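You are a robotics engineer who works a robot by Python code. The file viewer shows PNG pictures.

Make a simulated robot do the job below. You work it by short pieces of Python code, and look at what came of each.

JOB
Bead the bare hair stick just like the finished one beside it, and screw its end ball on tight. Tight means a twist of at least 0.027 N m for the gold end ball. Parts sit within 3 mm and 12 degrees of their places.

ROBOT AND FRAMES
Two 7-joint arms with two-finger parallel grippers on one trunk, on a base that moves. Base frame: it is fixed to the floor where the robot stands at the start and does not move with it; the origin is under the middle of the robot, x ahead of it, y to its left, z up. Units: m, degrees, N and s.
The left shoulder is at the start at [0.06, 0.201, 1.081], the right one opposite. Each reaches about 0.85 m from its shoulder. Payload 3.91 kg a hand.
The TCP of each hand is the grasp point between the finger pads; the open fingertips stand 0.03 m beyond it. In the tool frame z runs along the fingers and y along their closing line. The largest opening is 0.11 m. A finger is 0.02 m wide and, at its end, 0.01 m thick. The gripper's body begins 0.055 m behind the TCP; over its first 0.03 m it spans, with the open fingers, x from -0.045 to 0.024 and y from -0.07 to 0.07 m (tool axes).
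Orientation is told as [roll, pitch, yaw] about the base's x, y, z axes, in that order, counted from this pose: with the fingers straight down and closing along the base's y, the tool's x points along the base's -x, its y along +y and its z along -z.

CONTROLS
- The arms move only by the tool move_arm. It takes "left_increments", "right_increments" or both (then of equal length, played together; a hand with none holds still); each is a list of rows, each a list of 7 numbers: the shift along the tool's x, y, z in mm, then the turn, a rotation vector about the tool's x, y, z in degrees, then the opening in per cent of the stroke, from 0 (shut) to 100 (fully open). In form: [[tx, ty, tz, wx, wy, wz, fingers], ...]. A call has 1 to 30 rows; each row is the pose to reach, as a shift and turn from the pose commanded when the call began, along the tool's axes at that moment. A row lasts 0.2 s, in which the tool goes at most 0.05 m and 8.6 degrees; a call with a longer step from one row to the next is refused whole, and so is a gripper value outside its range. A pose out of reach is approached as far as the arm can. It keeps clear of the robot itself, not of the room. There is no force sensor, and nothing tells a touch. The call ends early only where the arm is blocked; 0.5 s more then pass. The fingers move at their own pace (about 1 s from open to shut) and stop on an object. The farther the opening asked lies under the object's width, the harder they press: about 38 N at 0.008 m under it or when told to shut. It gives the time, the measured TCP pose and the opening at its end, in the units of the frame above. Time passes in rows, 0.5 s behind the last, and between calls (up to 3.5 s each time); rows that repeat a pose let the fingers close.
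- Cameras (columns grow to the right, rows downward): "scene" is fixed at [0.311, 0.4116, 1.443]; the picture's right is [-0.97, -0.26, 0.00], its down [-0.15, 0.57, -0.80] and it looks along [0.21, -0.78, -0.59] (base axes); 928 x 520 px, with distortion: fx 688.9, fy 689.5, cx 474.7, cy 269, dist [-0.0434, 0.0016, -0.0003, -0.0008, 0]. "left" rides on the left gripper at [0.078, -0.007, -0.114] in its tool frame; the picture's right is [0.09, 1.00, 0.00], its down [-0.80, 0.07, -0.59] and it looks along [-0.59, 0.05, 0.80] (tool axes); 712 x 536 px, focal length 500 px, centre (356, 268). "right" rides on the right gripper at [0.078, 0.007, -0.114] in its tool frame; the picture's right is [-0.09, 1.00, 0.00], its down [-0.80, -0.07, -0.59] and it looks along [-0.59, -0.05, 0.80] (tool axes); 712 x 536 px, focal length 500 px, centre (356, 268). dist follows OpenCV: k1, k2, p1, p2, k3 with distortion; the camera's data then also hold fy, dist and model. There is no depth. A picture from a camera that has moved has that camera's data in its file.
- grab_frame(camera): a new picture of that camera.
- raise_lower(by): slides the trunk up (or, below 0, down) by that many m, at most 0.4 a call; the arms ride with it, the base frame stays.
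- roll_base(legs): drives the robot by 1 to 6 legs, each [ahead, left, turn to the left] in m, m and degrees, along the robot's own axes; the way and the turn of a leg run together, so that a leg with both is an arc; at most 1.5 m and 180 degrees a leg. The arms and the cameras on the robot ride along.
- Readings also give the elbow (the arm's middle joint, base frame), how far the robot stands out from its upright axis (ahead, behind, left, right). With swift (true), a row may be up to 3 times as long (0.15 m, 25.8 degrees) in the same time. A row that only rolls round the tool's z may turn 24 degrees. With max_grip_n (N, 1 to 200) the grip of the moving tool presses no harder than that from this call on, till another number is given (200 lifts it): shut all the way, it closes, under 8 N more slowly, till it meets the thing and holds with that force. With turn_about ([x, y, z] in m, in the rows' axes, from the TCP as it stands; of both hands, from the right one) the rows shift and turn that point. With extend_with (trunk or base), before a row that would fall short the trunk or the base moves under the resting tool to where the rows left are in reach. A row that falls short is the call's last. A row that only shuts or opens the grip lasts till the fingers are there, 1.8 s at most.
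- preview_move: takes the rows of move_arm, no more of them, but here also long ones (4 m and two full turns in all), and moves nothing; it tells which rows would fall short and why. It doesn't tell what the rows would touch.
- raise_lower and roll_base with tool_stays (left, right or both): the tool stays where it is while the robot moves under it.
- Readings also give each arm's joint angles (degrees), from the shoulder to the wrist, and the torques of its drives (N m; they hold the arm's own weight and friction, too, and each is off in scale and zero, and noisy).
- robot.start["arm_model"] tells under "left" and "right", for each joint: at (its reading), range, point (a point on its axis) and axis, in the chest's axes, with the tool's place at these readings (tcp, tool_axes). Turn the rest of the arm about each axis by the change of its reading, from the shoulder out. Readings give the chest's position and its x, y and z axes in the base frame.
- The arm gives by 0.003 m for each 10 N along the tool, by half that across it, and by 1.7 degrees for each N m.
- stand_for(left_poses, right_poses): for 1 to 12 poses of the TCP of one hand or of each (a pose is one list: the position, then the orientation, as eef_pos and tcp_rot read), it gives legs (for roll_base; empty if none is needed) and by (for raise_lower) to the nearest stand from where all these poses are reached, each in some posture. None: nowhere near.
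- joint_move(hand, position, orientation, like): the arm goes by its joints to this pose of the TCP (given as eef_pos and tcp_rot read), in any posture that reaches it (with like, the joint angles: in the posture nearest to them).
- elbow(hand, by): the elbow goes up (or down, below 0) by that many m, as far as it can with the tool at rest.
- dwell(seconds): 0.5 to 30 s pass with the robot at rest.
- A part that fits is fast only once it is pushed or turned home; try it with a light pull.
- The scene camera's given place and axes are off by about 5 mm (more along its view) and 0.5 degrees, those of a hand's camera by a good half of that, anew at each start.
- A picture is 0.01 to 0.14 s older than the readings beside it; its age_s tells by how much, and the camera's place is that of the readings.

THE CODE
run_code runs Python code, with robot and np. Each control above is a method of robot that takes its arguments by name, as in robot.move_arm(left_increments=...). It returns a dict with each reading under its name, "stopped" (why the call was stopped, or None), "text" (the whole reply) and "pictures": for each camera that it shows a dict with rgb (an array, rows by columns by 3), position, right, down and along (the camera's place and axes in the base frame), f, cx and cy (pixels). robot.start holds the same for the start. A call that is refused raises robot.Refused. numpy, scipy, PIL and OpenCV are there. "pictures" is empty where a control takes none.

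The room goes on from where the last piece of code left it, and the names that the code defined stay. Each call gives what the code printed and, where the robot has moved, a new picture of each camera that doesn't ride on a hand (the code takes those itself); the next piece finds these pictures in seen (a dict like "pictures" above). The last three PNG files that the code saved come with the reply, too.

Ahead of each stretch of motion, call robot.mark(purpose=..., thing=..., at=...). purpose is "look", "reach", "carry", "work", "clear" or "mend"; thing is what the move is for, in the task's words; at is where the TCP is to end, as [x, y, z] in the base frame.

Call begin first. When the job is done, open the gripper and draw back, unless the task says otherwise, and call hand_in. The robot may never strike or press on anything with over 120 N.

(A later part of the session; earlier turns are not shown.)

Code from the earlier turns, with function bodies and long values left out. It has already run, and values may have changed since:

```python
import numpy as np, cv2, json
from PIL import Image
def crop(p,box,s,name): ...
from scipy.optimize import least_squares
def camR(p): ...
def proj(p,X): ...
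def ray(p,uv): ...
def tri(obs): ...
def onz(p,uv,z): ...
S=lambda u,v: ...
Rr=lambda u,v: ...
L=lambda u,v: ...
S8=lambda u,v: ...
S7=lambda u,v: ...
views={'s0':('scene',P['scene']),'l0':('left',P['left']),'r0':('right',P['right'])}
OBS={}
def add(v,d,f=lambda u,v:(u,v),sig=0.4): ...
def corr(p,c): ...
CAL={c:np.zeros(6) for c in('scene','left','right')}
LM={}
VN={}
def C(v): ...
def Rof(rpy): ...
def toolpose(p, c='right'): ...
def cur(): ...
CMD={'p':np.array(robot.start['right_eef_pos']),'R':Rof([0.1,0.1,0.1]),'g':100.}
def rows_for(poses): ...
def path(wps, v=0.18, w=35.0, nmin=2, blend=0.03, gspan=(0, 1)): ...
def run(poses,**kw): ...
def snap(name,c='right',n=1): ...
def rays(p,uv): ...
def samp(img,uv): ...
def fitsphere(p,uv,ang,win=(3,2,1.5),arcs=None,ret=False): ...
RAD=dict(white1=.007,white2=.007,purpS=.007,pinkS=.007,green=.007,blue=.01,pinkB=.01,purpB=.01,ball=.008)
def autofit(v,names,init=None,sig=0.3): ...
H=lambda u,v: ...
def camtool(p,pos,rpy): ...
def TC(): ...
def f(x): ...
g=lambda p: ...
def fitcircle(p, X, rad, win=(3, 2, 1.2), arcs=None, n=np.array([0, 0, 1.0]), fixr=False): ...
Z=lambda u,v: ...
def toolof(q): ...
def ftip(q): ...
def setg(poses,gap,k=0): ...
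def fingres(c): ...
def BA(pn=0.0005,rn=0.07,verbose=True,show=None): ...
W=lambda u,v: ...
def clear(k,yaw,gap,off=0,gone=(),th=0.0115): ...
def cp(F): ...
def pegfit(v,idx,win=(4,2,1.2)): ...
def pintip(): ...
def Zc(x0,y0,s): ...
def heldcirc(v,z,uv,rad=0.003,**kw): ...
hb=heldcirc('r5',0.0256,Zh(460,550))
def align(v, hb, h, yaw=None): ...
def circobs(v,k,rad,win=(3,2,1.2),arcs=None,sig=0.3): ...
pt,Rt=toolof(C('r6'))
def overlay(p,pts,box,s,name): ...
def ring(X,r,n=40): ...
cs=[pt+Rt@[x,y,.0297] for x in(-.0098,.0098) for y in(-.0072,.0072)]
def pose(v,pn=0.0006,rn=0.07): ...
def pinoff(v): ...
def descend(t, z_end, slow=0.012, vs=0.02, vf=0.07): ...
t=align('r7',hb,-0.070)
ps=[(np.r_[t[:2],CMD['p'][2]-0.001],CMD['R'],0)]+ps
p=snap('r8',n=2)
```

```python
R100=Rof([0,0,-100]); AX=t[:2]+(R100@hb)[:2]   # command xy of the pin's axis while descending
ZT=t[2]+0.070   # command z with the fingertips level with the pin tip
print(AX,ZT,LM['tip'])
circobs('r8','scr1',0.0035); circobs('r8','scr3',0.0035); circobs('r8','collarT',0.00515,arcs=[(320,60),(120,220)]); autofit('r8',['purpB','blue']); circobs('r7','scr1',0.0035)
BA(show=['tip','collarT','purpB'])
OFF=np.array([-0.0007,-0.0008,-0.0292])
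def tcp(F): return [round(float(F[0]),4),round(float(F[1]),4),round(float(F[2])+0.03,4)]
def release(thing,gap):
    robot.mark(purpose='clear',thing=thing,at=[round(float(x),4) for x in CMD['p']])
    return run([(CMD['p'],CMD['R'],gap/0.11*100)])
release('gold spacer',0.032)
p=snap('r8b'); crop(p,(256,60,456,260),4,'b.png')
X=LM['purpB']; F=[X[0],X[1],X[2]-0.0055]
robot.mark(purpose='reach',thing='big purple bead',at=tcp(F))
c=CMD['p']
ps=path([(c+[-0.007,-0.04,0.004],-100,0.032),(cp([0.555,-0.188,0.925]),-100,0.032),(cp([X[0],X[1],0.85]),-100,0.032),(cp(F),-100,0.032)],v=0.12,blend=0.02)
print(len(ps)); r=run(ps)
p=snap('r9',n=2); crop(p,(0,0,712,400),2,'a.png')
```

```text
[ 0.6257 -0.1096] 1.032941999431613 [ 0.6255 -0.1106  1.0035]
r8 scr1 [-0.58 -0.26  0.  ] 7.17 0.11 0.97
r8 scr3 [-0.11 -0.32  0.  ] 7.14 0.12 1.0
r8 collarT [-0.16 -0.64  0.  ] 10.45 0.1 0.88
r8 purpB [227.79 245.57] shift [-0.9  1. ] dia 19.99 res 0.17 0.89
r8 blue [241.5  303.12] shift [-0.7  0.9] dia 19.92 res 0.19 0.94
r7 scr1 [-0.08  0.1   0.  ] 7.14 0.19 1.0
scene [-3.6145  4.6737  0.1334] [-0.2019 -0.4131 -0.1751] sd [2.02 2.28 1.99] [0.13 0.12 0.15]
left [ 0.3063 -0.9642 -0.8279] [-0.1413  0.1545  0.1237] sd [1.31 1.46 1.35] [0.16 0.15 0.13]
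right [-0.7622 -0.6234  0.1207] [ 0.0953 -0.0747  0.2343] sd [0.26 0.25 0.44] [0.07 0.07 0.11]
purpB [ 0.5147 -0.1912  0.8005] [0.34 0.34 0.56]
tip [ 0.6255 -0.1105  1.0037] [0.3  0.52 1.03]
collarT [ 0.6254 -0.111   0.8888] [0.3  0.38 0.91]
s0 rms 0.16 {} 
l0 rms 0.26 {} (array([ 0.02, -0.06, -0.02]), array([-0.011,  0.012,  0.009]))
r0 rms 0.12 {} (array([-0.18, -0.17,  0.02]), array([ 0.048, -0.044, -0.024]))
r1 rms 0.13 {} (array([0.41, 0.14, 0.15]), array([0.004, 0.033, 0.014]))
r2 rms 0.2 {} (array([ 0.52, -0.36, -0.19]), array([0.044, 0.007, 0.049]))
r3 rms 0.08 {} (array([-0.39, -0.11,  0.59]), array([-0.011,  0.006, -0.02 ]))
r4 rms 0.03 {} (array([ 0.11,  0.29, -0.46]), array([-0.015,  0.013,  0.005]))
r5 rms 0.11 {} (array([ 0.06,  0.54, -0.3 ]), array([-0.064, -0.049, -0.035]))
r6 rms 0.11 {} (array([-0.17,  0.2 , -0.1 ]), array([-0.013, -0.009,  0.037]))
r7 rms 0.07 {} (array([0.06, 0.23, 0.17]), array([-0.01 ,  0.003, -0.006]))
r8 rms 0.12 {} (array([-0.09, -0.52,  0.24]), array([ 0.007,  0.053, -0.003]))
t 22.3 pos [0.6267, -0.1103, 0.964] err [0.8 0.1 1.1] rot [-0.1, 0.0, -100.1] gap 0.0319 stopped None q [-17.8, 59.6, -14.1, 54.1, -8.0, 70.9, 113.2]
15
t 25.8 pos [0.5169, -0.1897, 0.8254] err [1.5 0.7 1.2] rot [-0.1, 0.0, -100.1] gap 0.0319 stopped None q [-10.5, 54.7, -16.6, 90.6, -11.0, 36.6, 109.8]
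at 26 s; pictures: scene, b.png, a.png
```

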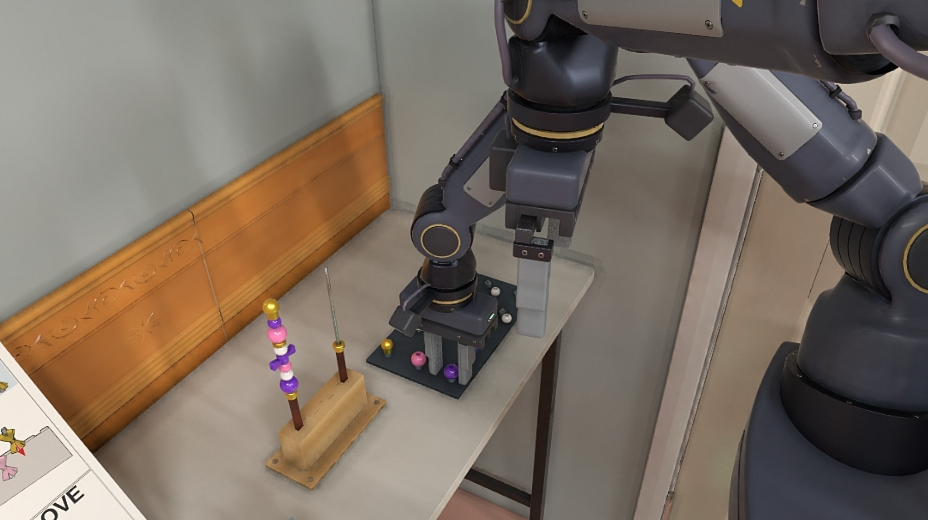

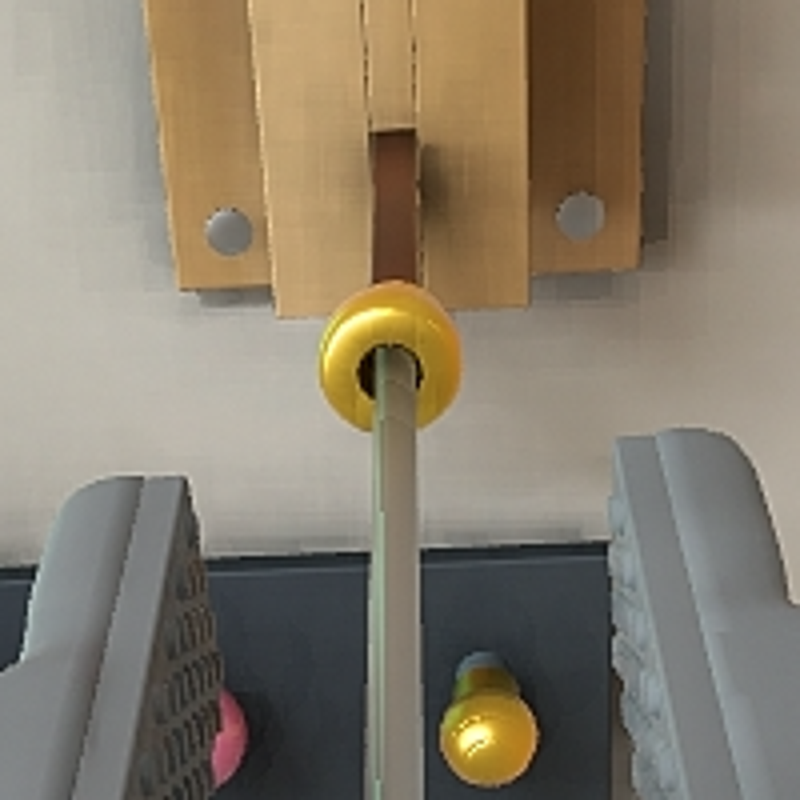

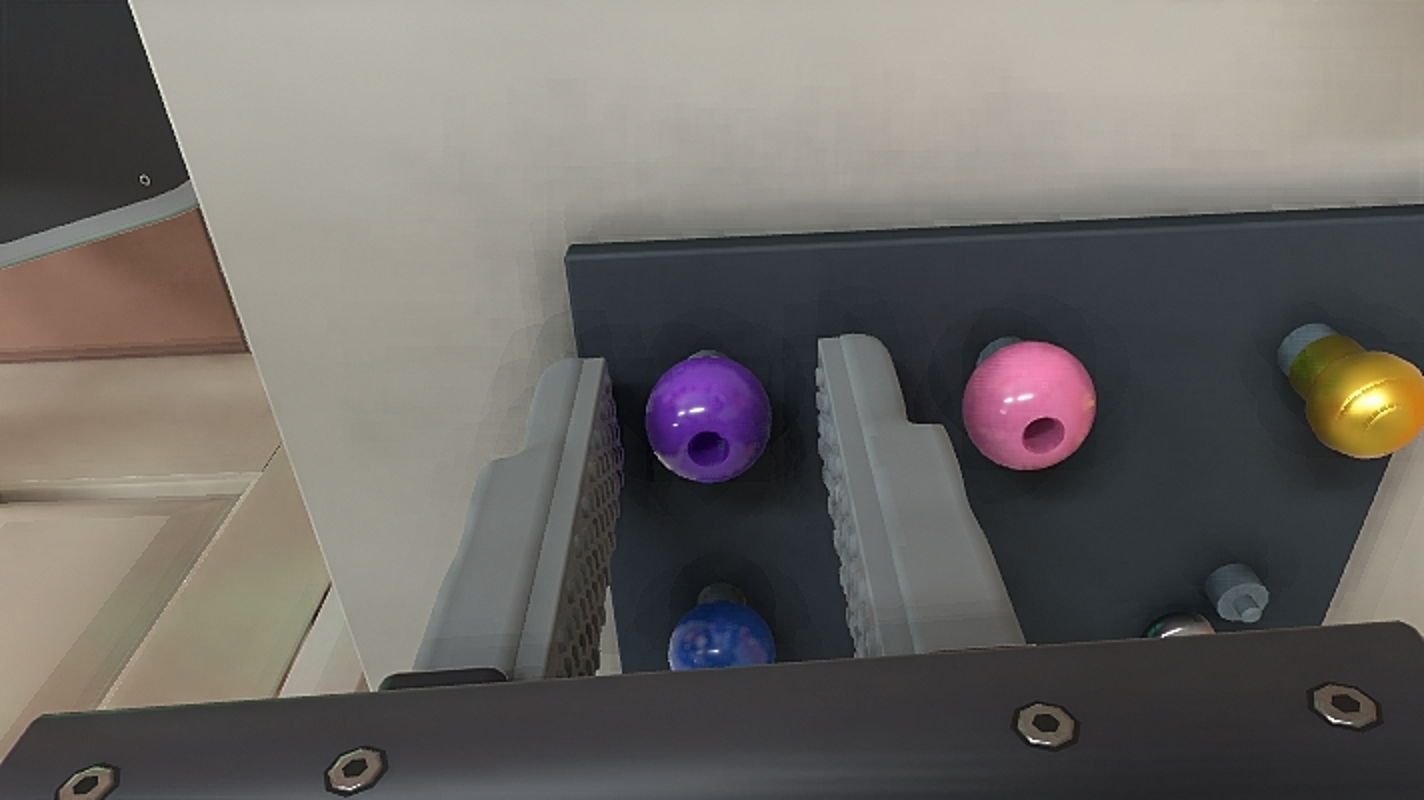

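```python
def insphere(v,dia,uv=None,z=None,arcs=None,quiet=False):
    t=TC(); t['rgb']=views[v][1]['rgb']
    if uv is None: uv=proj(t,[0,0,0.025])
    u,a,m,fr=fitsphere(t,uv,np.arcsin(dia/2/0.16),win=(5,3,2,1.5),arcs=arcs)
    X=t['position']+ray(t,u)*dia/2/np.sin(a); Xz=onz(t,u,z) if z else X
    if not quiet: print('sphere in tool by size',np.round(X*1e3,2),'by height',np.round(Xz*1e3,2),round(m,2),round(fr,2))
    return Xz
def tilt(v,X,dia):
    t=TC(); t['rgb']=views[v][1]['rgb']; h=np.sqrt((dia/2)**2-.003**2)
    Hh,rad,m,fr=fitcircle(t,X-[0,0,h],.003,win=(4,2,1.2),fixr=True); a=(Hh-X)/np.linalg.norm(Hh-X)
    print('tilt',np.round(np.degrees(np.arcsin(a[:2])),1),round(m,2),round(fr,2)); return a
autofit('r9',['purpB','pinkB']); pegfit('r9',[10]); pose('r9')
pt,Rt=toolof(C('r9')); b=Rt.T@(LM['purpB']-pt); print('bead in tool',b*1e3,'ftip',ftip(C('r9')),'off',ftip(C('r9'))-CMD['p'])
X=insphere('r9',0.0199,H(708,420),z=b[2]); tilt('r9',X,0.02)
```

```text
r9 purpB [353.71 212.36] shift [-0.4 -3.7] dia 19.31 res 0.28 0.39
r9 pinkB [513.43 202.68] shift [ 0.3 -6.1] dia 19.93 res 0.15 1.0
r9 p10 bad [-0.6783  0.2883  0.    ] 9.869337798722317 0.1866968740360243 0.5416666666666666
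r9 pose noise [0.09 1.24 0.55] [-0.03 -0.01  0.08] res/sig {'purpB': 2.3, 'pinkB': 4.9}
bead in tool [-0.5405 -1.3943 24.1689] ftip [ 0.5162 -0.1909  0.7946] off [ 0.0008 -0.0005 -0.0295]
sphere in tool by size [ 0.03 -1.34 24.65] by height [ 0.3  -1.31 24.17] 0.11 0.97
tilt [ 2.3 -0.4] 0.2 0.88
at 26 s; pictures: none, as the robot has not moved
```

```python
def grip(dtool=(0,0,0),lo=0.010,hi=0.022,F=12):
    p1=CMD['p']+CMD['R']@np.array(dtool); rows=[(p1,CMD['R'],CMD['g'])] if np.linalg.norm(dtool)>0 else []
    r=run(rows+[(p1,CMD['R'],0)],max_grip_n=F); assert lo<r['right_finger_gap']<hi; return r
def carry(thing,hb,h,yaw=-100,yaw0=None):
    R=Rof([0,0,yaw]); T=np.r_[AX-(R@hb)[:2],ZT+h]; c=CMD['p']
    y0=np.degrees(np.arctan2(-CMD['R'][1,0],-CMD['R'][0,0]))
    robot.mark(purpose='carry',thing=thing,at=[round(float(x),4) for x in np.r_[T[:2],ZT-0.06]])
    mid=np.r_[c[:2]+(T[:2]-c[:2])*0.25,ZT-0.05]; mid[1]=min(mid[1],-0.185)
    top=np.r_[T[:2]+(mid[:2]-T[:2])/np.linalg.norm(mid[:2]-T[:2])*0.03,T[2]+0.016]
    ps=path([(c+[0,0,0.045],y0,0),(mid,y0+(yaw-y0)*0.6,0),(top,yaw,0),(T+[0,0,0.018],yaw,0),(T,yaw,0)],v=0.14,blend=0.012)
    return run(ps)
def pinpose(v,beads=('blue',),tip=True):
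    for i in range(2):
        q=C(v)
        for k in('scr1','scr3'):
            X,r_,m,fr=fitcircle(q,LM[k],0.0035,win=(3,2,1.2))
            if abs(r_-.0035)<.0002 and fr>.8: OBS[(v,k)]=(proj(q,X),0.35)
            else: OBS.pop((v,k),None)
        for k in beads:
            dist=np.linalg.norm(LM[k]-q['position']); u2,a,m,fr=fitsphere(q,proj(q,LM[k]),np.arcsin(RAD[k]/dist))
            if abs(np.sin(a)*dist-RAD[k])<.0003 and fr>.7: OBS[(v,k)]=(u2,0.35)
            else: OBS.pop((v,k),None)
        if tip and i==1:
            X,r_,m,fr=fitcircle(q,LM['tip'],0.00095,win=(2.2,1.5,1),fixr=True); print('tip fit',np.round((X-LM['tip'])*1e3,2),round(m,2),round(fr,2)); OBS[(v,'tip')]=(proj(q,X),0.25)
        pose(v)
def show(v,X,name='b.png'):
    q=C(v); pt,Rt=toolof(q); B=pt+Rt@X
    overlay(q,np.r_[ring(LM['tip'],.001,10),[B],[np.r_[B[:2],LM['tip'][2]]]],(306,120,406,240),8,name)
grip((0,-0.0013,0))
p=snap('r9b'); hb=insphere('r9b',0.0199,z=0.0243); tilt('r9b',hb,0.02)
carry('big purple bead',hb,0.021)
p=snap('r10',n=3); hb=insphere('r10',0.0199,z=0.0243); tilt('r10',hb,0.02)
pinpose('r10',('blue','green','pinkS')); print('corr',(align('r10',hb,0)-CMD['p'])*1e3); show('r10',hb)
```

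```text
t 27.9 pos [0.5141, -0.1899, 0.8241] err [-0.   0.2 -0.1] rot [0.2, 0.0, -100.2] gap 0.0196 stopped None q [-10.7, 54.4, -16.8, 91.4, -11.1, 35.9, 110.0]
sphere in tool by size [ 0.36  0.   23.9 ] by height [ 0.13 -0.02 24.3 ] 0.14 0.91
tilt [ 1.1 -0.6] 0.28 0.85
t 31.3 pos [0.6254, -0.1085, 1.0547] err [-0.3  1.2  0.8] rot [-0.1, -0.1, -100.2] gap 0.0196 stopped None q [-20.4, 55.2, -14.4, 46.0, -8.0, 83.7, 112.9]
sphere in tool by size [ 0.23 -0.13 24.14] by height [ 0.14 -0.14 24.3 ] 0.25 0.88
tilt [0.7 0.7] 0.29 0.9
r10 pose noise [0.68 0.88 0.34] [-0.07  0.08 -0.  ] res/sig {'scr1': 0.3, 'scr3': 0.4, 'green': 0.5, 'pinkS': 0.2}
tip fit [-0.08  0.19  0.  ] 0.1 0.99
r10 pose noise [0.87 1.11 0.31] [-0.05  0.06 -0.01] res/sig {'scr1': 0.2, 'scr3': 0.3, 'green': 0.5, 'pinkS': 0.1, 'tip': 0.1}
corr [ -0.1491  -0.4668 -20.2944]
at 31 s; pictures: scene, b.png
```

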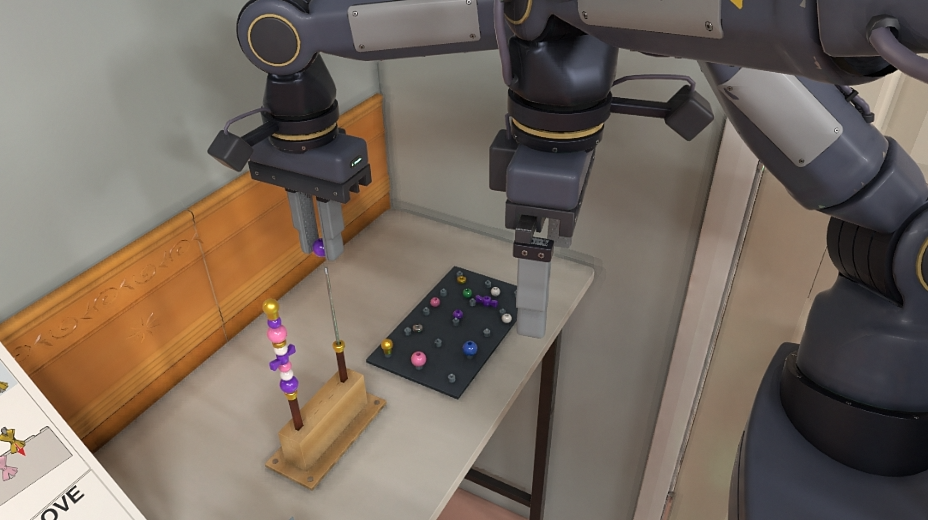

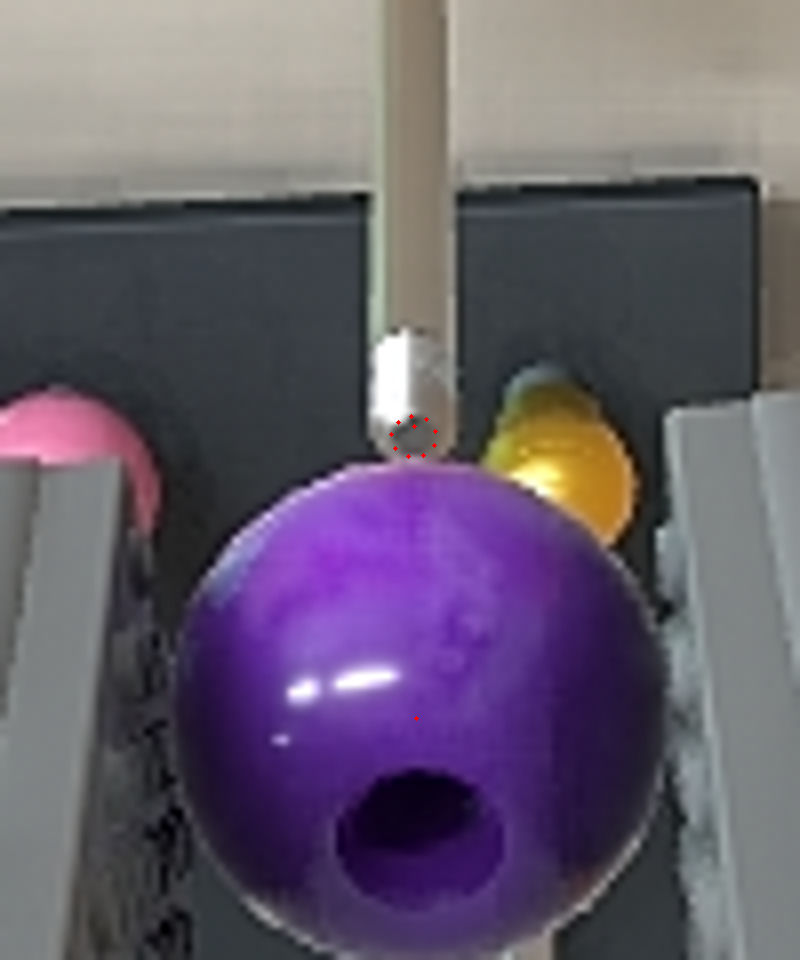

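```python
t=align('r10',hb,-0.070)
r=run(descend(t,ZT-0.070,slow=0.024,vs=0.03))
p=snap('r11',n=1); crop(p,(206,60,506,330),3,'a.png'); insphere('r11',0.0199,z=0.0243,arcs=[(120,240),(300,60)])
gone=['spacer1','purpB']
for k in['white2','white1']:
    for off in(0,-.003,.003): print(k,off,' '.join(f'{y}:{clear(k,y,.023,off,gone=gone):.1f}' for y in range(-130,1,10)))
```

```text
t 34.0 pos [0.6249, -0.1085, 0.9643] err [-0.7  1.7  1.4] rot [0.0, -0.1, -100.2] gap 0.0196 stopped None q [-18.3, 59.2, -14.8, 54.8, -7.7, 70.4, 113.2]
sphere in tool by size [-1.83 -0.17 28.14] by height [ 0.35  0.01 24.3 ] 0.27 0.9
white2 0 -130:-4.1 -120:-5.0 -110:-4.0 -100:-0.5 -90:2.6 -80:5.0 -70:2.4 -60:0.2 -50:-1.7 -40:-5.2 -30:-3.9 -20:-3.0 -10:-3.0 0:-3.8
white2 -0.003 -130:-4.1 -120:-4.9 -110:-1.0 -100:2.5 -90:4.6 -80:2.1 -70:-0.5 -60:-2.4 -50:-4.7 -40:-5.4 -30:-3.9 -20:-3.0 -10:-3.0 0:-3.8
white2 0.003 -130:-4.1 -120:-5.0 -110:-5.0 -100:-3.5 -90:-0.4 -80:2.1 -70:4.0 -60:2.1 -50:0.2 -40:-2.6 -30:-3.9 -20:-3.0 -10:-3.0 0:-3.8
white1 0 -130:-5.0 -120:-5.0 -110:-5.0 -100:-3.5 -90:-1.8 -80:-0.4 -70:1.4 -60:3.5 -50:2.5 -40:0.5 -30:-1.0 -20:-2.6 -10:-4.5 0:-5.0
white1 -0.003 -130:-5.0 -120:-5.0 -110:-2.6 -100:-0.5 -90:1.2 -80:2.6 -70:4.1 -60:5.8 -50:4.9 -40:3.3 -30:2.0 -20:0.4 -10:-1.5 0:-3.7
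white1 0.003 -130:-5.0 -120:-5.0 -110:-5.0 -100:-5.0 -90:-4.8 -80:-3.3 -70:-0.8 -60:1.8 -50:0.6 -40:-2.0 -30:-4.0 -20:-5.0 -10:-5.0 0:-5.0
at 34 s; pictures: scene, a.png
```

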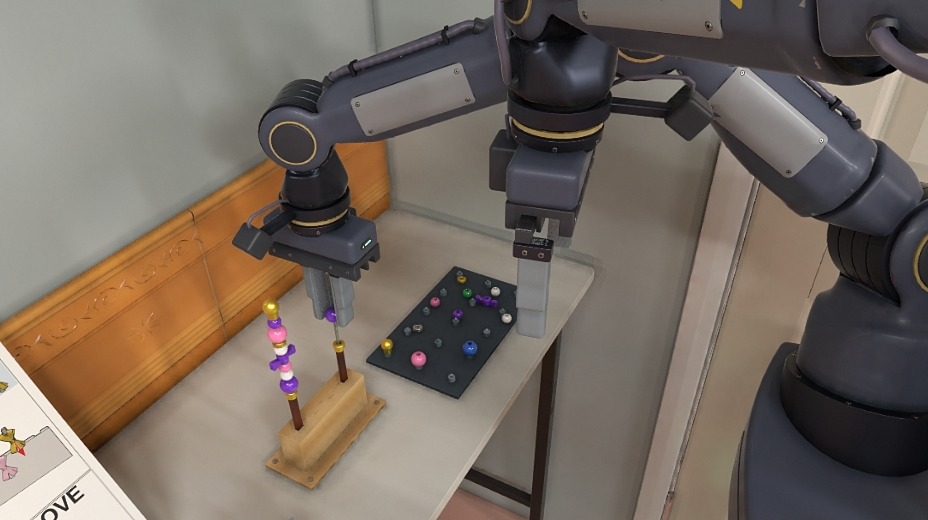

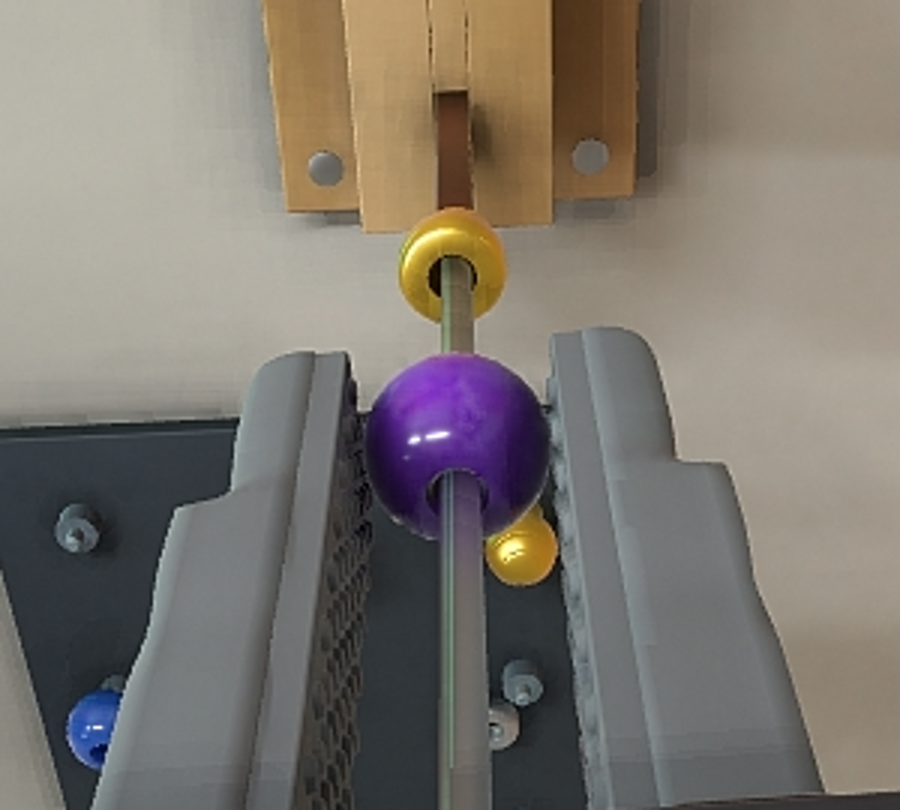

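```python
OFF=np.array([0.0,-0.0006,-0.0295])
def reach(thing,F,yaw,gap,rise=0.004,zstop=None):
    robot.mark(purpose='reach',thing=thing,at=tcp(F)); c=CMD['p']; F=np.array(F,float)
    y0=np.degrees(np.arctan2(-CMD['R'][1,0],-CMD['R'][0,0])); ex=-CMD['R'][:,0]
    w1=c+ex*0.04+[0,0,rise]; T=cp(F if zstop is None else np.r_[F[:2],zstop])
    w2=np.r_[w1[:2]+(T[:2]-w1[:2])*0.55,c[2]-0.025]; w2[1]=min(w2[1],-0.2)
    ps=path([(w1,y0,gap),(w2,y0+(yaw-y0)*0.55,gap),(cp([F[0],F[1],0.845]),yaw,gap),(T,yaw,gap)],v=0.13,blend=0.018)
    if abs(CMD['g']-gap/.11*100)>1e-6: ps=setg(ps,gap,3)
    # ease the last stretch
    ps=ps[:-1]+[((ps[-2][0]+3*ps[-1][0])/4,ps[-1][1],ps[-1][2]),ps[-1]]
    return run(ps)
release('big purple bead',0.025)
p=snap('r11b'); crop(p,(256,60,456,260),4,'b.png')
X=LM['white2']; reach('white bead',[X[0],X[1],0.7884],-80,0.025)
p=snap('r12',n=2); crop(p,(0,0,712,400),2,'a.png')
Xb=insphere('r12',0.01395); print('ftip',ftip(C('r12')))
```

```text
t 34.5 pos [0.6249, -0.1086, 0.963] err [-0.7  1.6  0.1] rot [-0.1, -0.1, -100.2] gap 0.0246 stopped None q [-18.3, 59.3, -14.7, 54.8, -7.6, 70.5, 113.2]
t 39.0 pos [0.5038, -0.3789, 0.8191] err [ 0.8 -0.4  1.2] rot [0.2, -0.2, -80.3] gap 0.0246 stopped None q [15.2, 48.9, -11.6, 85.6, -15.7, 39.0, 69.7]
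sphere in tool by size [ 0.24  0.45 27.61] by height [ 0.24  0.45 27.61] 0.12 1.0
ftip [ 0.5032 -0.3804  0.7878]
at 39 s; pictures: scene, b.png, a.png
```

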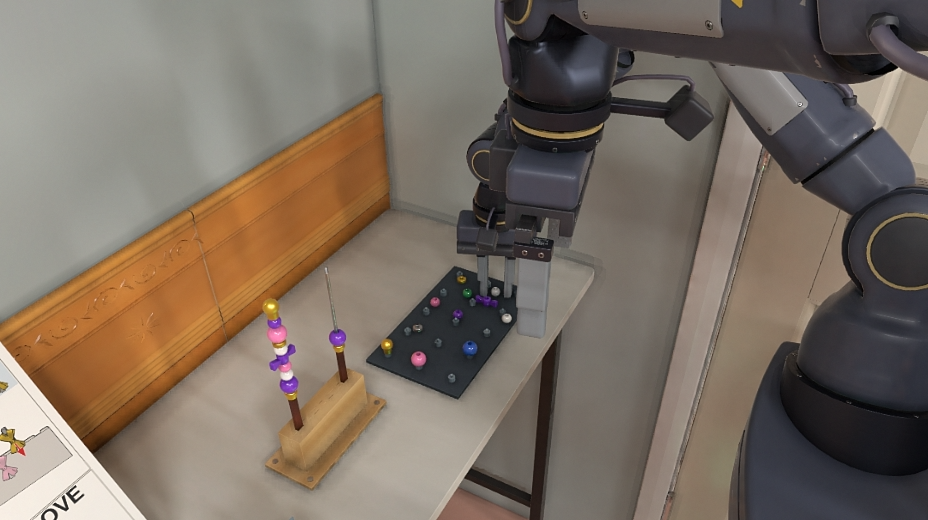

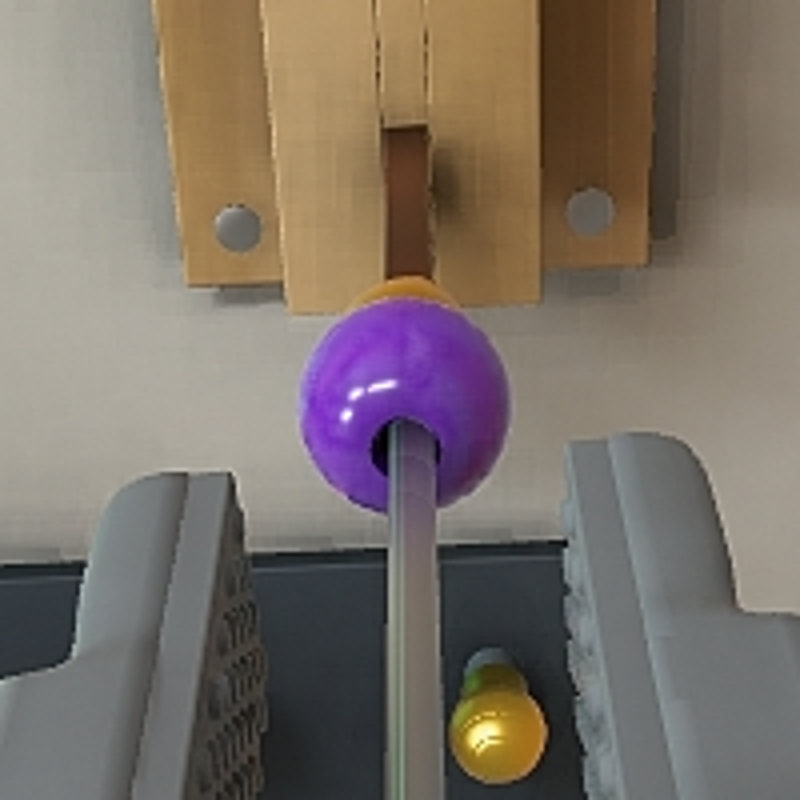

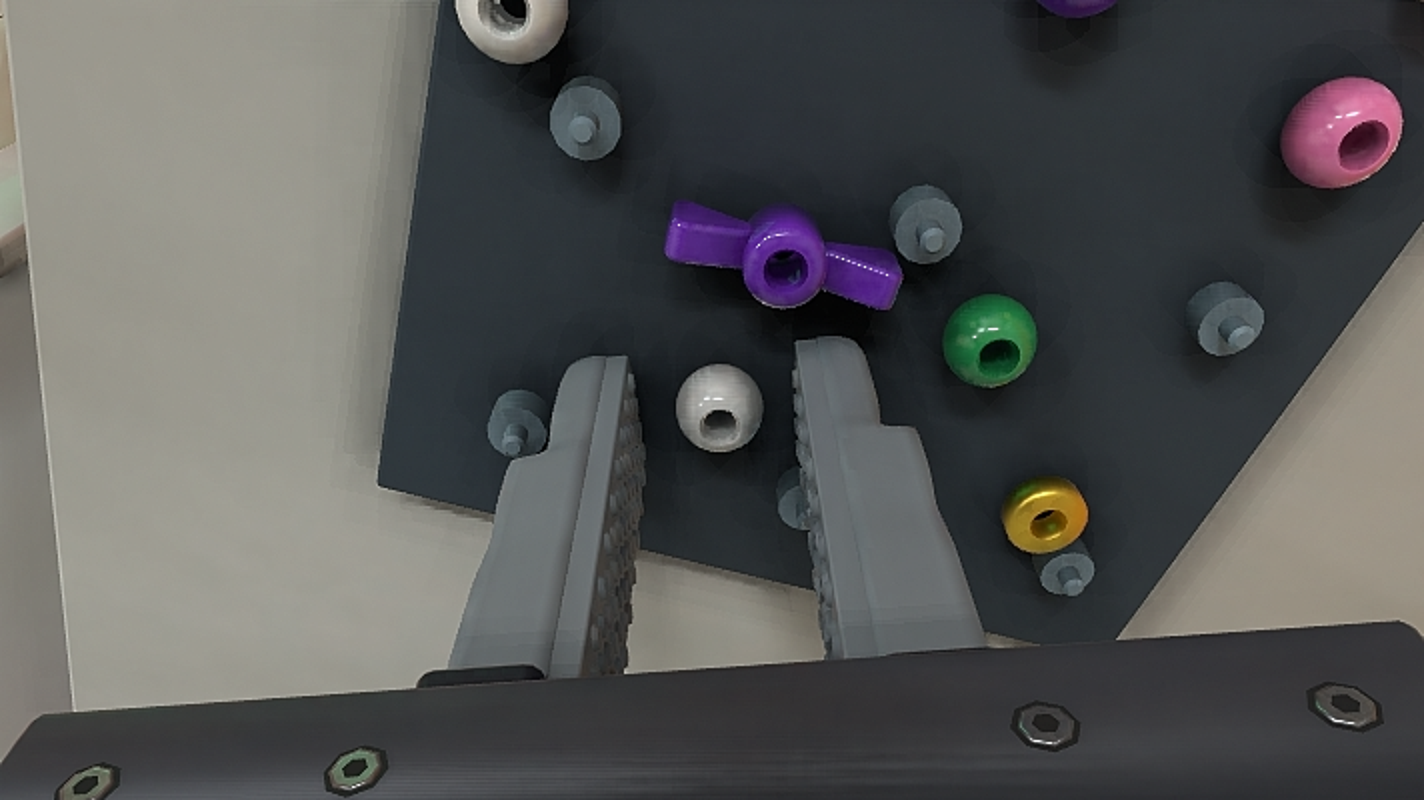

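```python
def matpose(v,beads,pg):
    for i in range(2):
        q=C(v)
        for k in beads:
            dist=np.linalg.norm(LM[k]-q['position']); u2,a,m,fr=fitsphere(q,proj(q,LM[k]),np.arcsin(RAD[k]/dist),win=(5,3,1.5))
            if abs(np.sin(a)*dist-RAD[k])<.0003 and fr>.7: OBS[(v,k)]=(u2,0.35)
            else: OBS.pop((v,k),None)
        for j in pg:
            k=f'p{j}'; X,rad,m,fr=fitcircle(q,LM[k],0.00475,win=(4,2,1.2))
            if abs(rad-.00475)<.0002 and m<.3 and fr>.8: OBS[(v,k)]=(proj(q,X),0.35)
            else: OBS.pop((v,k),None)
        pose(v)
    print('ftip',ftip(C(v)),'off',ftip(C(v))-CMD['p'])
def intool(v,X):
    pt,Rt=toolof(C(v)); b=Rt.T@(X-pt); print('in tool',np.round(b*1e3,2)); return b
matpose('r12',['white2','green','pinkS'],[1,4,7,8]); b=intool('r12',LM['white2'])
zb=b[2]; assert 0.024<zb<0.0282
grip()
p=snap('r12b'); hb=insphere('r12b',0.01395,z=zb); tilt('r12b',hb,0.014)
carry('white bead',hb,0.018)
p=snap('r13',n=3); hb=insphere('r13',0.01395,z=zb); tilt('r13',hb,0.014)
pinpose('r13',('blue','green','pinkS')); print('corr',(align('r13',hb,0)-CMD['p'])*1e3); show('r13',hb)
```

```text
r12 pose noise [-0.56 -0.02 -1.14] [ 0.    0.   -0.01] res/sig {'white2': 0.3, 'green': 0.4, 'pinkS': 1.0, 'p1': 0.5, 'p4': 3.3, 'p7': 1.9, 'p8': 1.1}
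r12 pose noise [-0.56 -0.02 -1.14] [ 0.    0.   -0.01] res/sig {'white2': 0.3, 'green': 0.4, 'pinkS': 1.0, 'p1': 0.5, 'p4': 3.2, 'p7': 1.9, 'p8': 1.2}
ftip [ 0.5026 -0.3798  0.7887] off [-0.0004 -0.0013 -0.0292]
in tool [ 0.57  0.51 27.  ]
t 40.9 pos [0.5028, -0.3792, 0.8196] err [-0.2 -0.7  1.7] rot [0.0, -0.3, -80.3] gap 0.013 stopped None q [14.9, 48.9, -11.8, 85.6, -15.8, 39.2, 69.9]
sphere in tool by size [ 0.47  0.   27.46] by height [ 0.73  0.02 27.  ] 0.12 0.84
tilt [ 1.6 -1.8] 0.16 0.72
t 45.5 pos [0.6252, -0.1105, 1.0532] err [-0.4 -0.2  2.3] rot [0.1, 0.0, -99.7] gap 0.013 stopped None q [-20.1, 55.1, -14.0, 46.5, -8.3, 83.2, 112.6]
sphere in tool by size [ 0.29 -0.18 27.83] by height [ 0.75 -0.14 27.  ] 0.22 0.84
tilt [-0.8  4.2] 0.29 0.64
r13 pose noise [ 0.35 -0.17  0.01] [ 0.03  0.05 -0.02] res/sig {'scr1': 0.1, 'scr3': 0.1, 'blue': 0.6, 'green': 0.9, 'pinkS': 0.3}
tip fit [-0.12 -0.45  0.  ] 0.16 0.94
r13 pose noise [ 0.36 -0.77  0.06] [-0.03  0.05 -0.02] res/sig {'scr1': 0.4, 'scr3': 0.3, 'blue': 0.9, 'green': 1.0, 'pinkS': 0.3, 'tip': 0.5}
corr [ -0.1069  -0.3705 -18.4051]
at 45 s; pictures: scene, b.png
```

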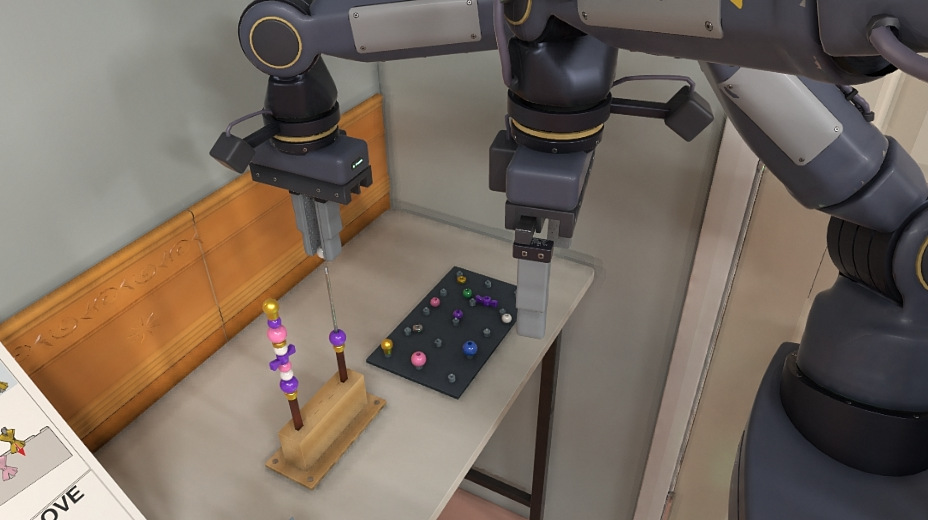

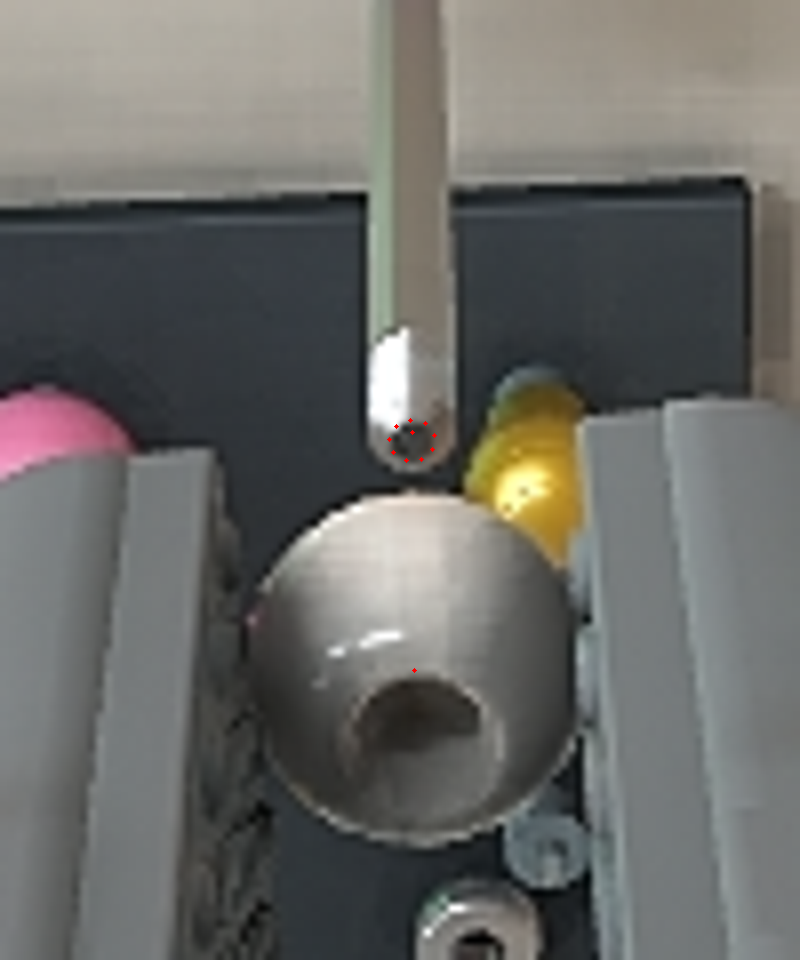

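```python
t=align('r13',hb,-0.070)
r=run(descend(t,ZT-0.070,slow=0.021,vs=0.03))
p=snap('r14',n=1); crop(p,(206,60,506,330),3,'a.png')
gone=['spacer1','purpB','white2']
for k in['pinkS']:
    for off in(0,-.003,.003): print(k,off,' '.join(f'{y}:{clear(k,y,.025,off,gone=gone):.1f}' for y in range(-130,1,10)))
```

```text
t 48.3 pos [0.6244, -0.1101, 0.9654] err [-1.1  0.6  2.5] rot [0.0, 0.0, -100.4] gap 0.013 stopped None q [-17.4, 58.9, -12.8, 55.0, -9.4, 70.5, 114.1]
pinkS 0 -130:4.3 -120:5.7 -110:7.5 -100:6.4 -90:4.9 -80:3.4 -70:1.4 -60:-1.1 -50:-4.1 -40:-5.0 -30:-5.0 -20:-5.0 -10:-5.0 0:-5.0
pinkS -0.003 -130:1.3 -120:2.8 -110:5.0 -100:3.7 -90:1.9 -80:0.4 -70:-1.6 -60:-4.1 -50:-5.0 -40:-5.0 -30:-5.0 -20:-5.0 -10:-5.0 0:-5.0
pinkS 0.003 -130:6.2 -120:8.4 -110:9.8 -100:9.3 -90:7.9 -80:6.4 -70:4.4 -60:1.9 -50:-1.1 -40:-4.4 -30:-5.0 -20:-5.0 -10:-5.0 0:-5.0
at 48 s; pictures: scene, a.png
```

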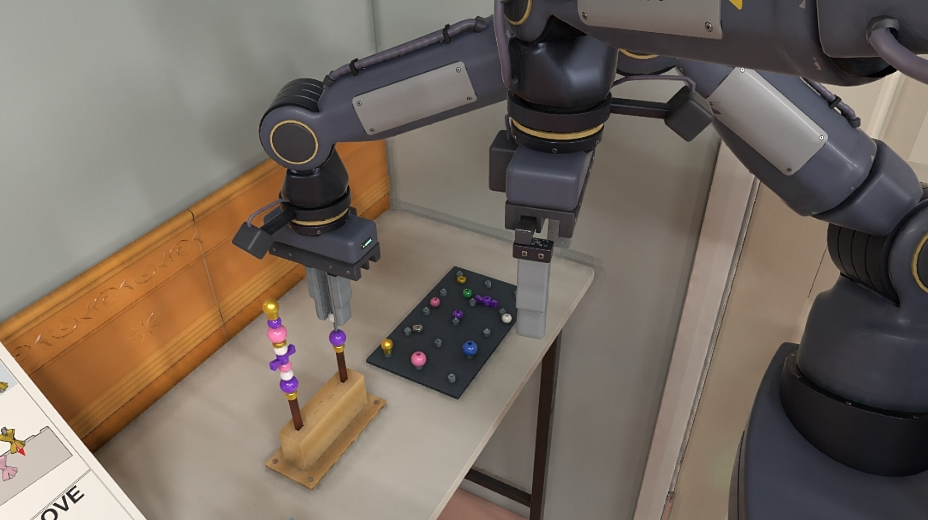

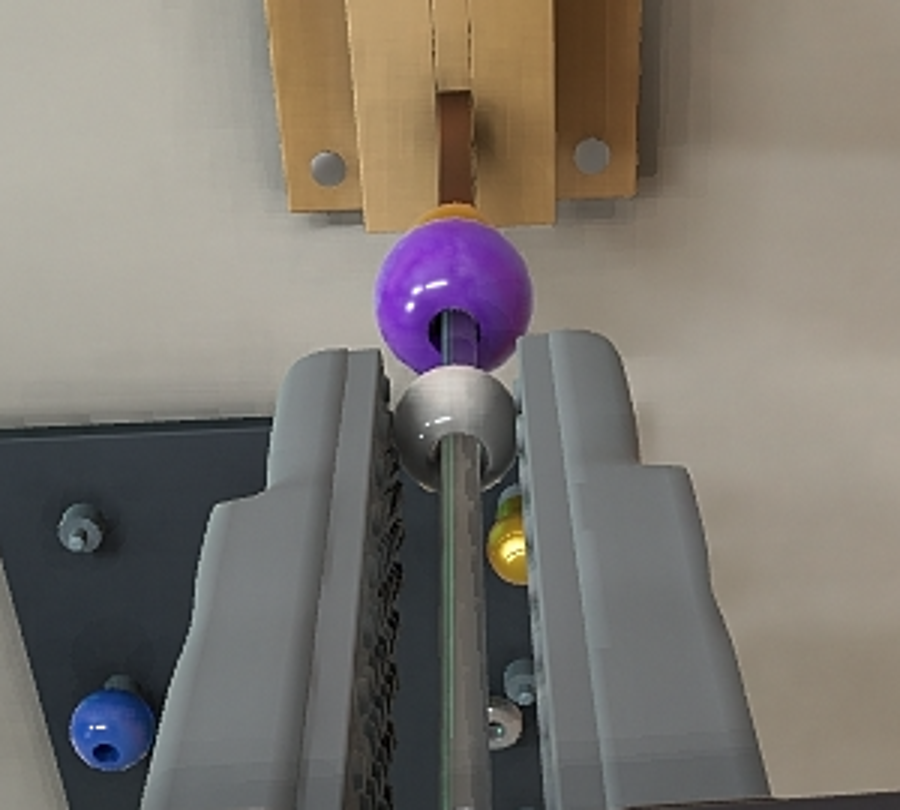

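```python
release('white bead',0.025)
p=snap('r14b'); crop(p,(256,60,456,260),4,'b.png')
X=LM['pinkS']; reach('small pink bead',[X[0],X[1],0.7880],-100,0.025)
p=snap('r15',n=2); crop(p,(0,0,712,400),2,'a.png')
Xb=insphere('r15',0.01395); matpose('r15',['pinkS','green','purpS'],[4,5,8,9]); b=intool('r15',LM['pinkS'])
```

```text
t 49.1 pos [0.6261, -0.1096, 0.965] err [0.6 1.1 2.1] rot [-0.1, 0.0, -100.4] gap 0.0249 stopped None q [-17.4, 58.9, -12.8, 54.9, -9.4, 70.6, 114.0]
t 53.4 pos [0.583, -0.3291, 0.8198] err [-0.1  1.4  2.3] rot [-0.1, 0.0, -100.4] gap 0.0249 stopped None q [7.8, 59.1, -13.5, 68.2, -10.5, 48.7, 92.6]
sphere in tool by size [-0.43  0.66 28.59] by height [-0.43  0.66 28.59] 0.11 1.0
r15 pose noise [ 0.18  0.44 -0.37] [-0.02  0.02 -0.04] res/sig {'pinkS': 3.6, 'purpS': 0.7, 'p5': 0.3, 'p8': 0.4, 'p9': 1.4}
r15 pose noise [ 0.18  0.44 -0.37] [-0.02  0.02 -0.04] res/sig {'pinkS': 3.5, 'purpS': 0.7, 'p5': 0.4, 'p8': 0.4, 'p9': 1.4}
ftip [ 0.582  -0.331   0.7891] off [-0.0011 -0.0006 -0.0284]
in tool [ 0.16  1.1  27.61]
at 53 s; pictures: scene, b.png, a.png
```

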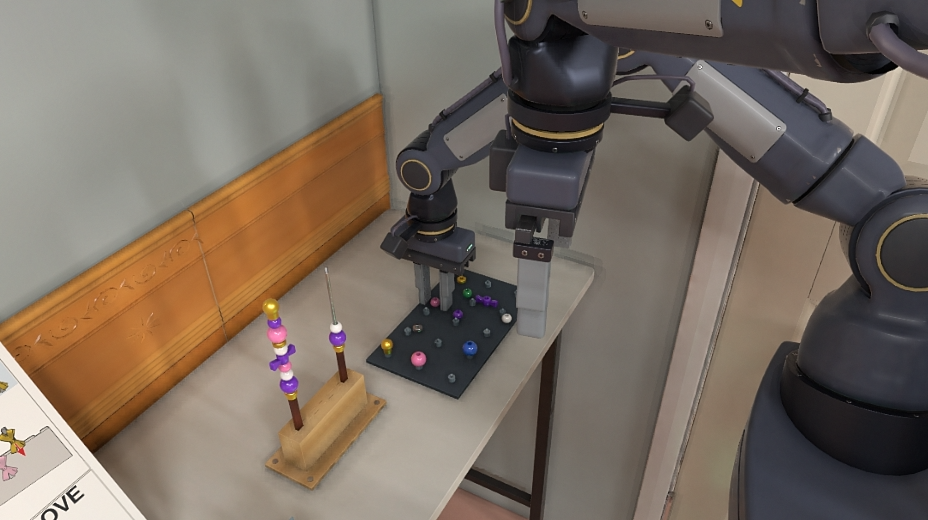

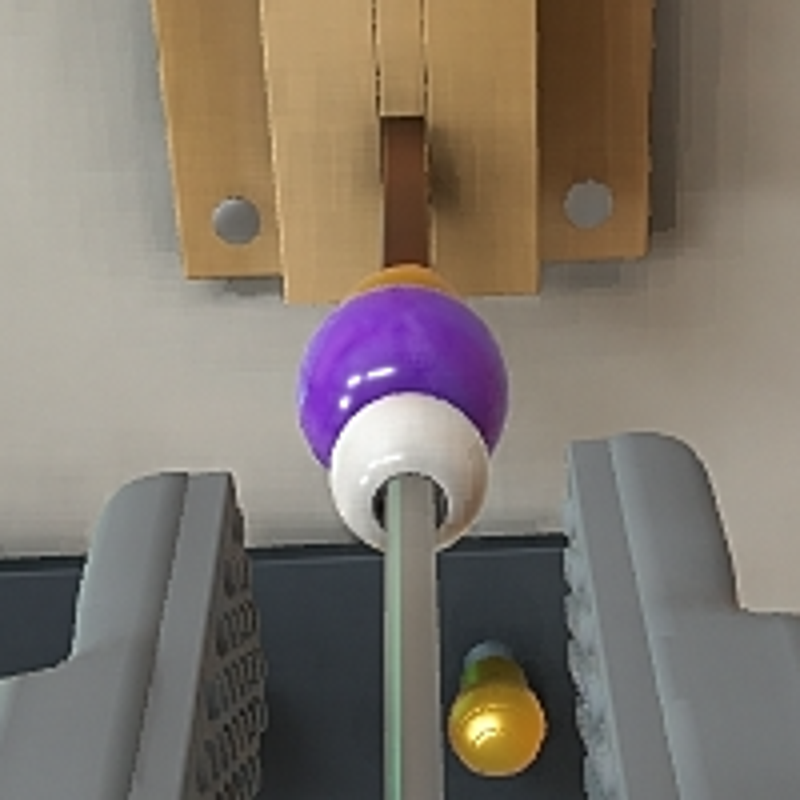

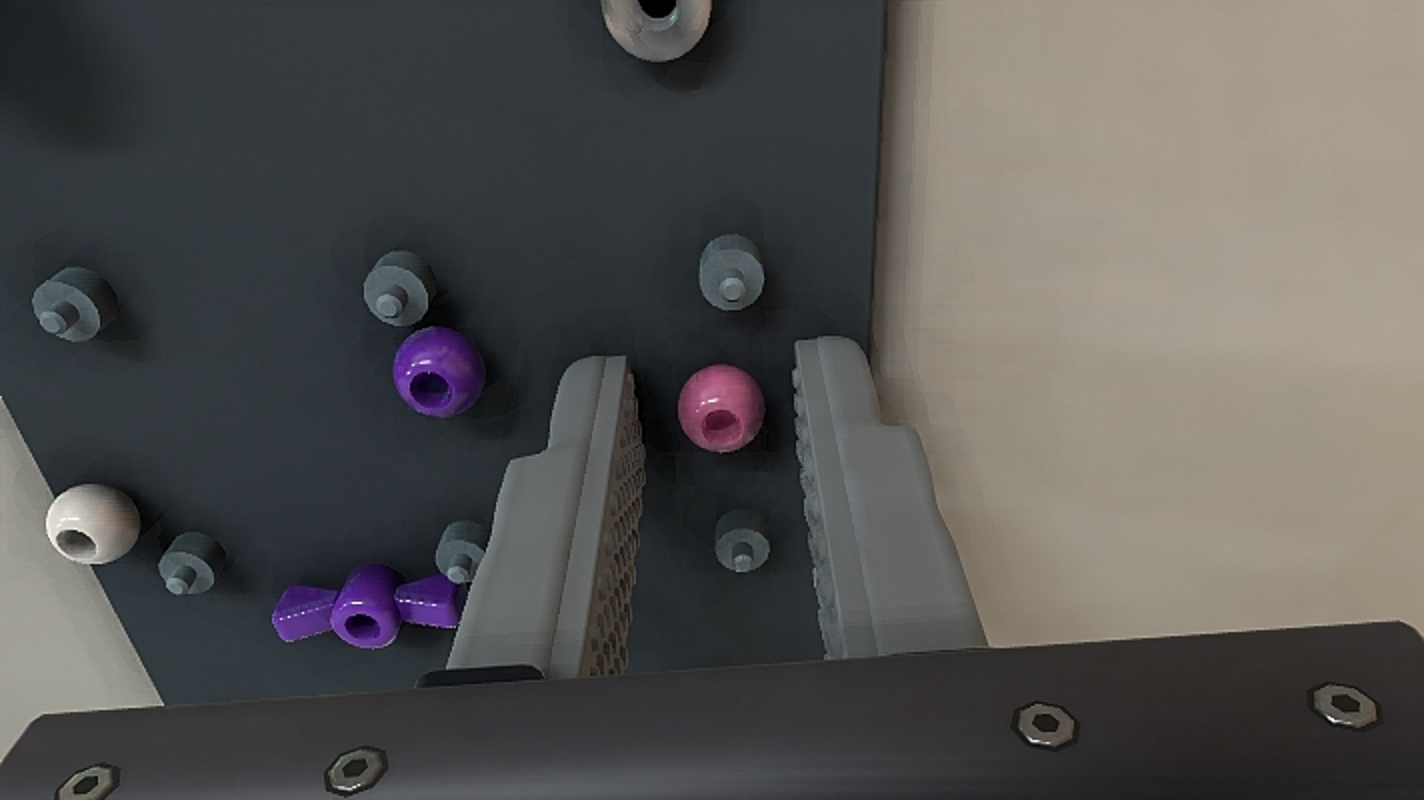

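```python
grip((0,0.0005,0.0015))
p=snap('r15b',n=2); X=insphere('r15b',0.01395); matpose('r15b',['purpS'],[5,9,2]); zb=0.030-(LM['pinkS'][2]-ftip(C('r15b'))[2]); print(zb); zb=(zb*2+X[2]-0.0005)/3
hb=insphere('r15b',0.01395,z=zb); tilt('r15b',hb,0.014)
carry('small pink bead',hb,0.018)
p=snap('r16',n=3); hb=insphere('r16',0.01395,z=zb); tilt('r16',hb,0.014)
pinpose('r16',('blue','green')); print('corr',(align('r16',hb,0)-CMD['p'])*1e3); show('r16',hb)
```

```text
t 54.9 pos [0.582, -0.3288, 0.817] err [-1.6  1.8  1. ] rot [-0.1, -0.3, -100.3] gap 0.013 stopped None q [7.5, 59.4, -13.8, 68.1, -10.7, 48.6, 93.0]
sphere in tool by size [-0.68 -0.02 26.19] by height [-0.68 -0.02 26.19] 0.18 0.9
r15b pose noise [-0.77  1.05 -0.46] [-0.02 -0.02 -0.01] res/sig {'purpS': 1.0, 'p5': 0.9, 'p9': 0.5, 'p2': 0.5}
r15b pose noise [-0.77  1.05 -0.48] [-0.02 -0.02 -0.01] res/sig {'purpS': 1.0, 'p5': 0.8, 'p9': 0.4, 'p2': 0.5}
ftip [ 0.5817 -0.3305  0.7873] off [-0.0019  0.     -0.0287]
0.02577101399562784
sphere in tool by size [-0.68 -0.02 26.19] by height [-0.43 -0.   25.74] 0.18 0.9
tilt [ 2.7 -2.9] 0.17 0.78
t 59.6 pos [0.6257, -0.1087, 1.0527] err [-0.1  0.5  1.8] rot [-0.1, -0.3, -100.4] gap 0.013 stopped None q [-19.5, 55.4, -12.2, 46.0, -10.0, 83.8, 113.9]
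sphere in tool by size [ 0.17  0.01 24.74] by height [-0.4  -0.04 25.74] 0.23 0.73
tilt [ 2.3 -2.4] 0.26 0.74
r16 pose noise [ 0.04  0.41 -0.21] [-0.04 -0.01  0.02] res/sig {'scr1': 0.2, 'scr3': 0.5, 'blue': 0.9}
tip fit [-0.24 -0.46  0.  ] 0.21 0.99
r16 pose noise [ 0.19 -0.27 -0.19] [-0.12 -0.03  0.01] res/sig {'scr1': 0.2, 'scr3': 0.6, 'blue': 1.2, 'tip': 0.5}
corr [ -0.3433  -0.4015 -18.3414]
at 60 s; pictures: scene, b.png
```

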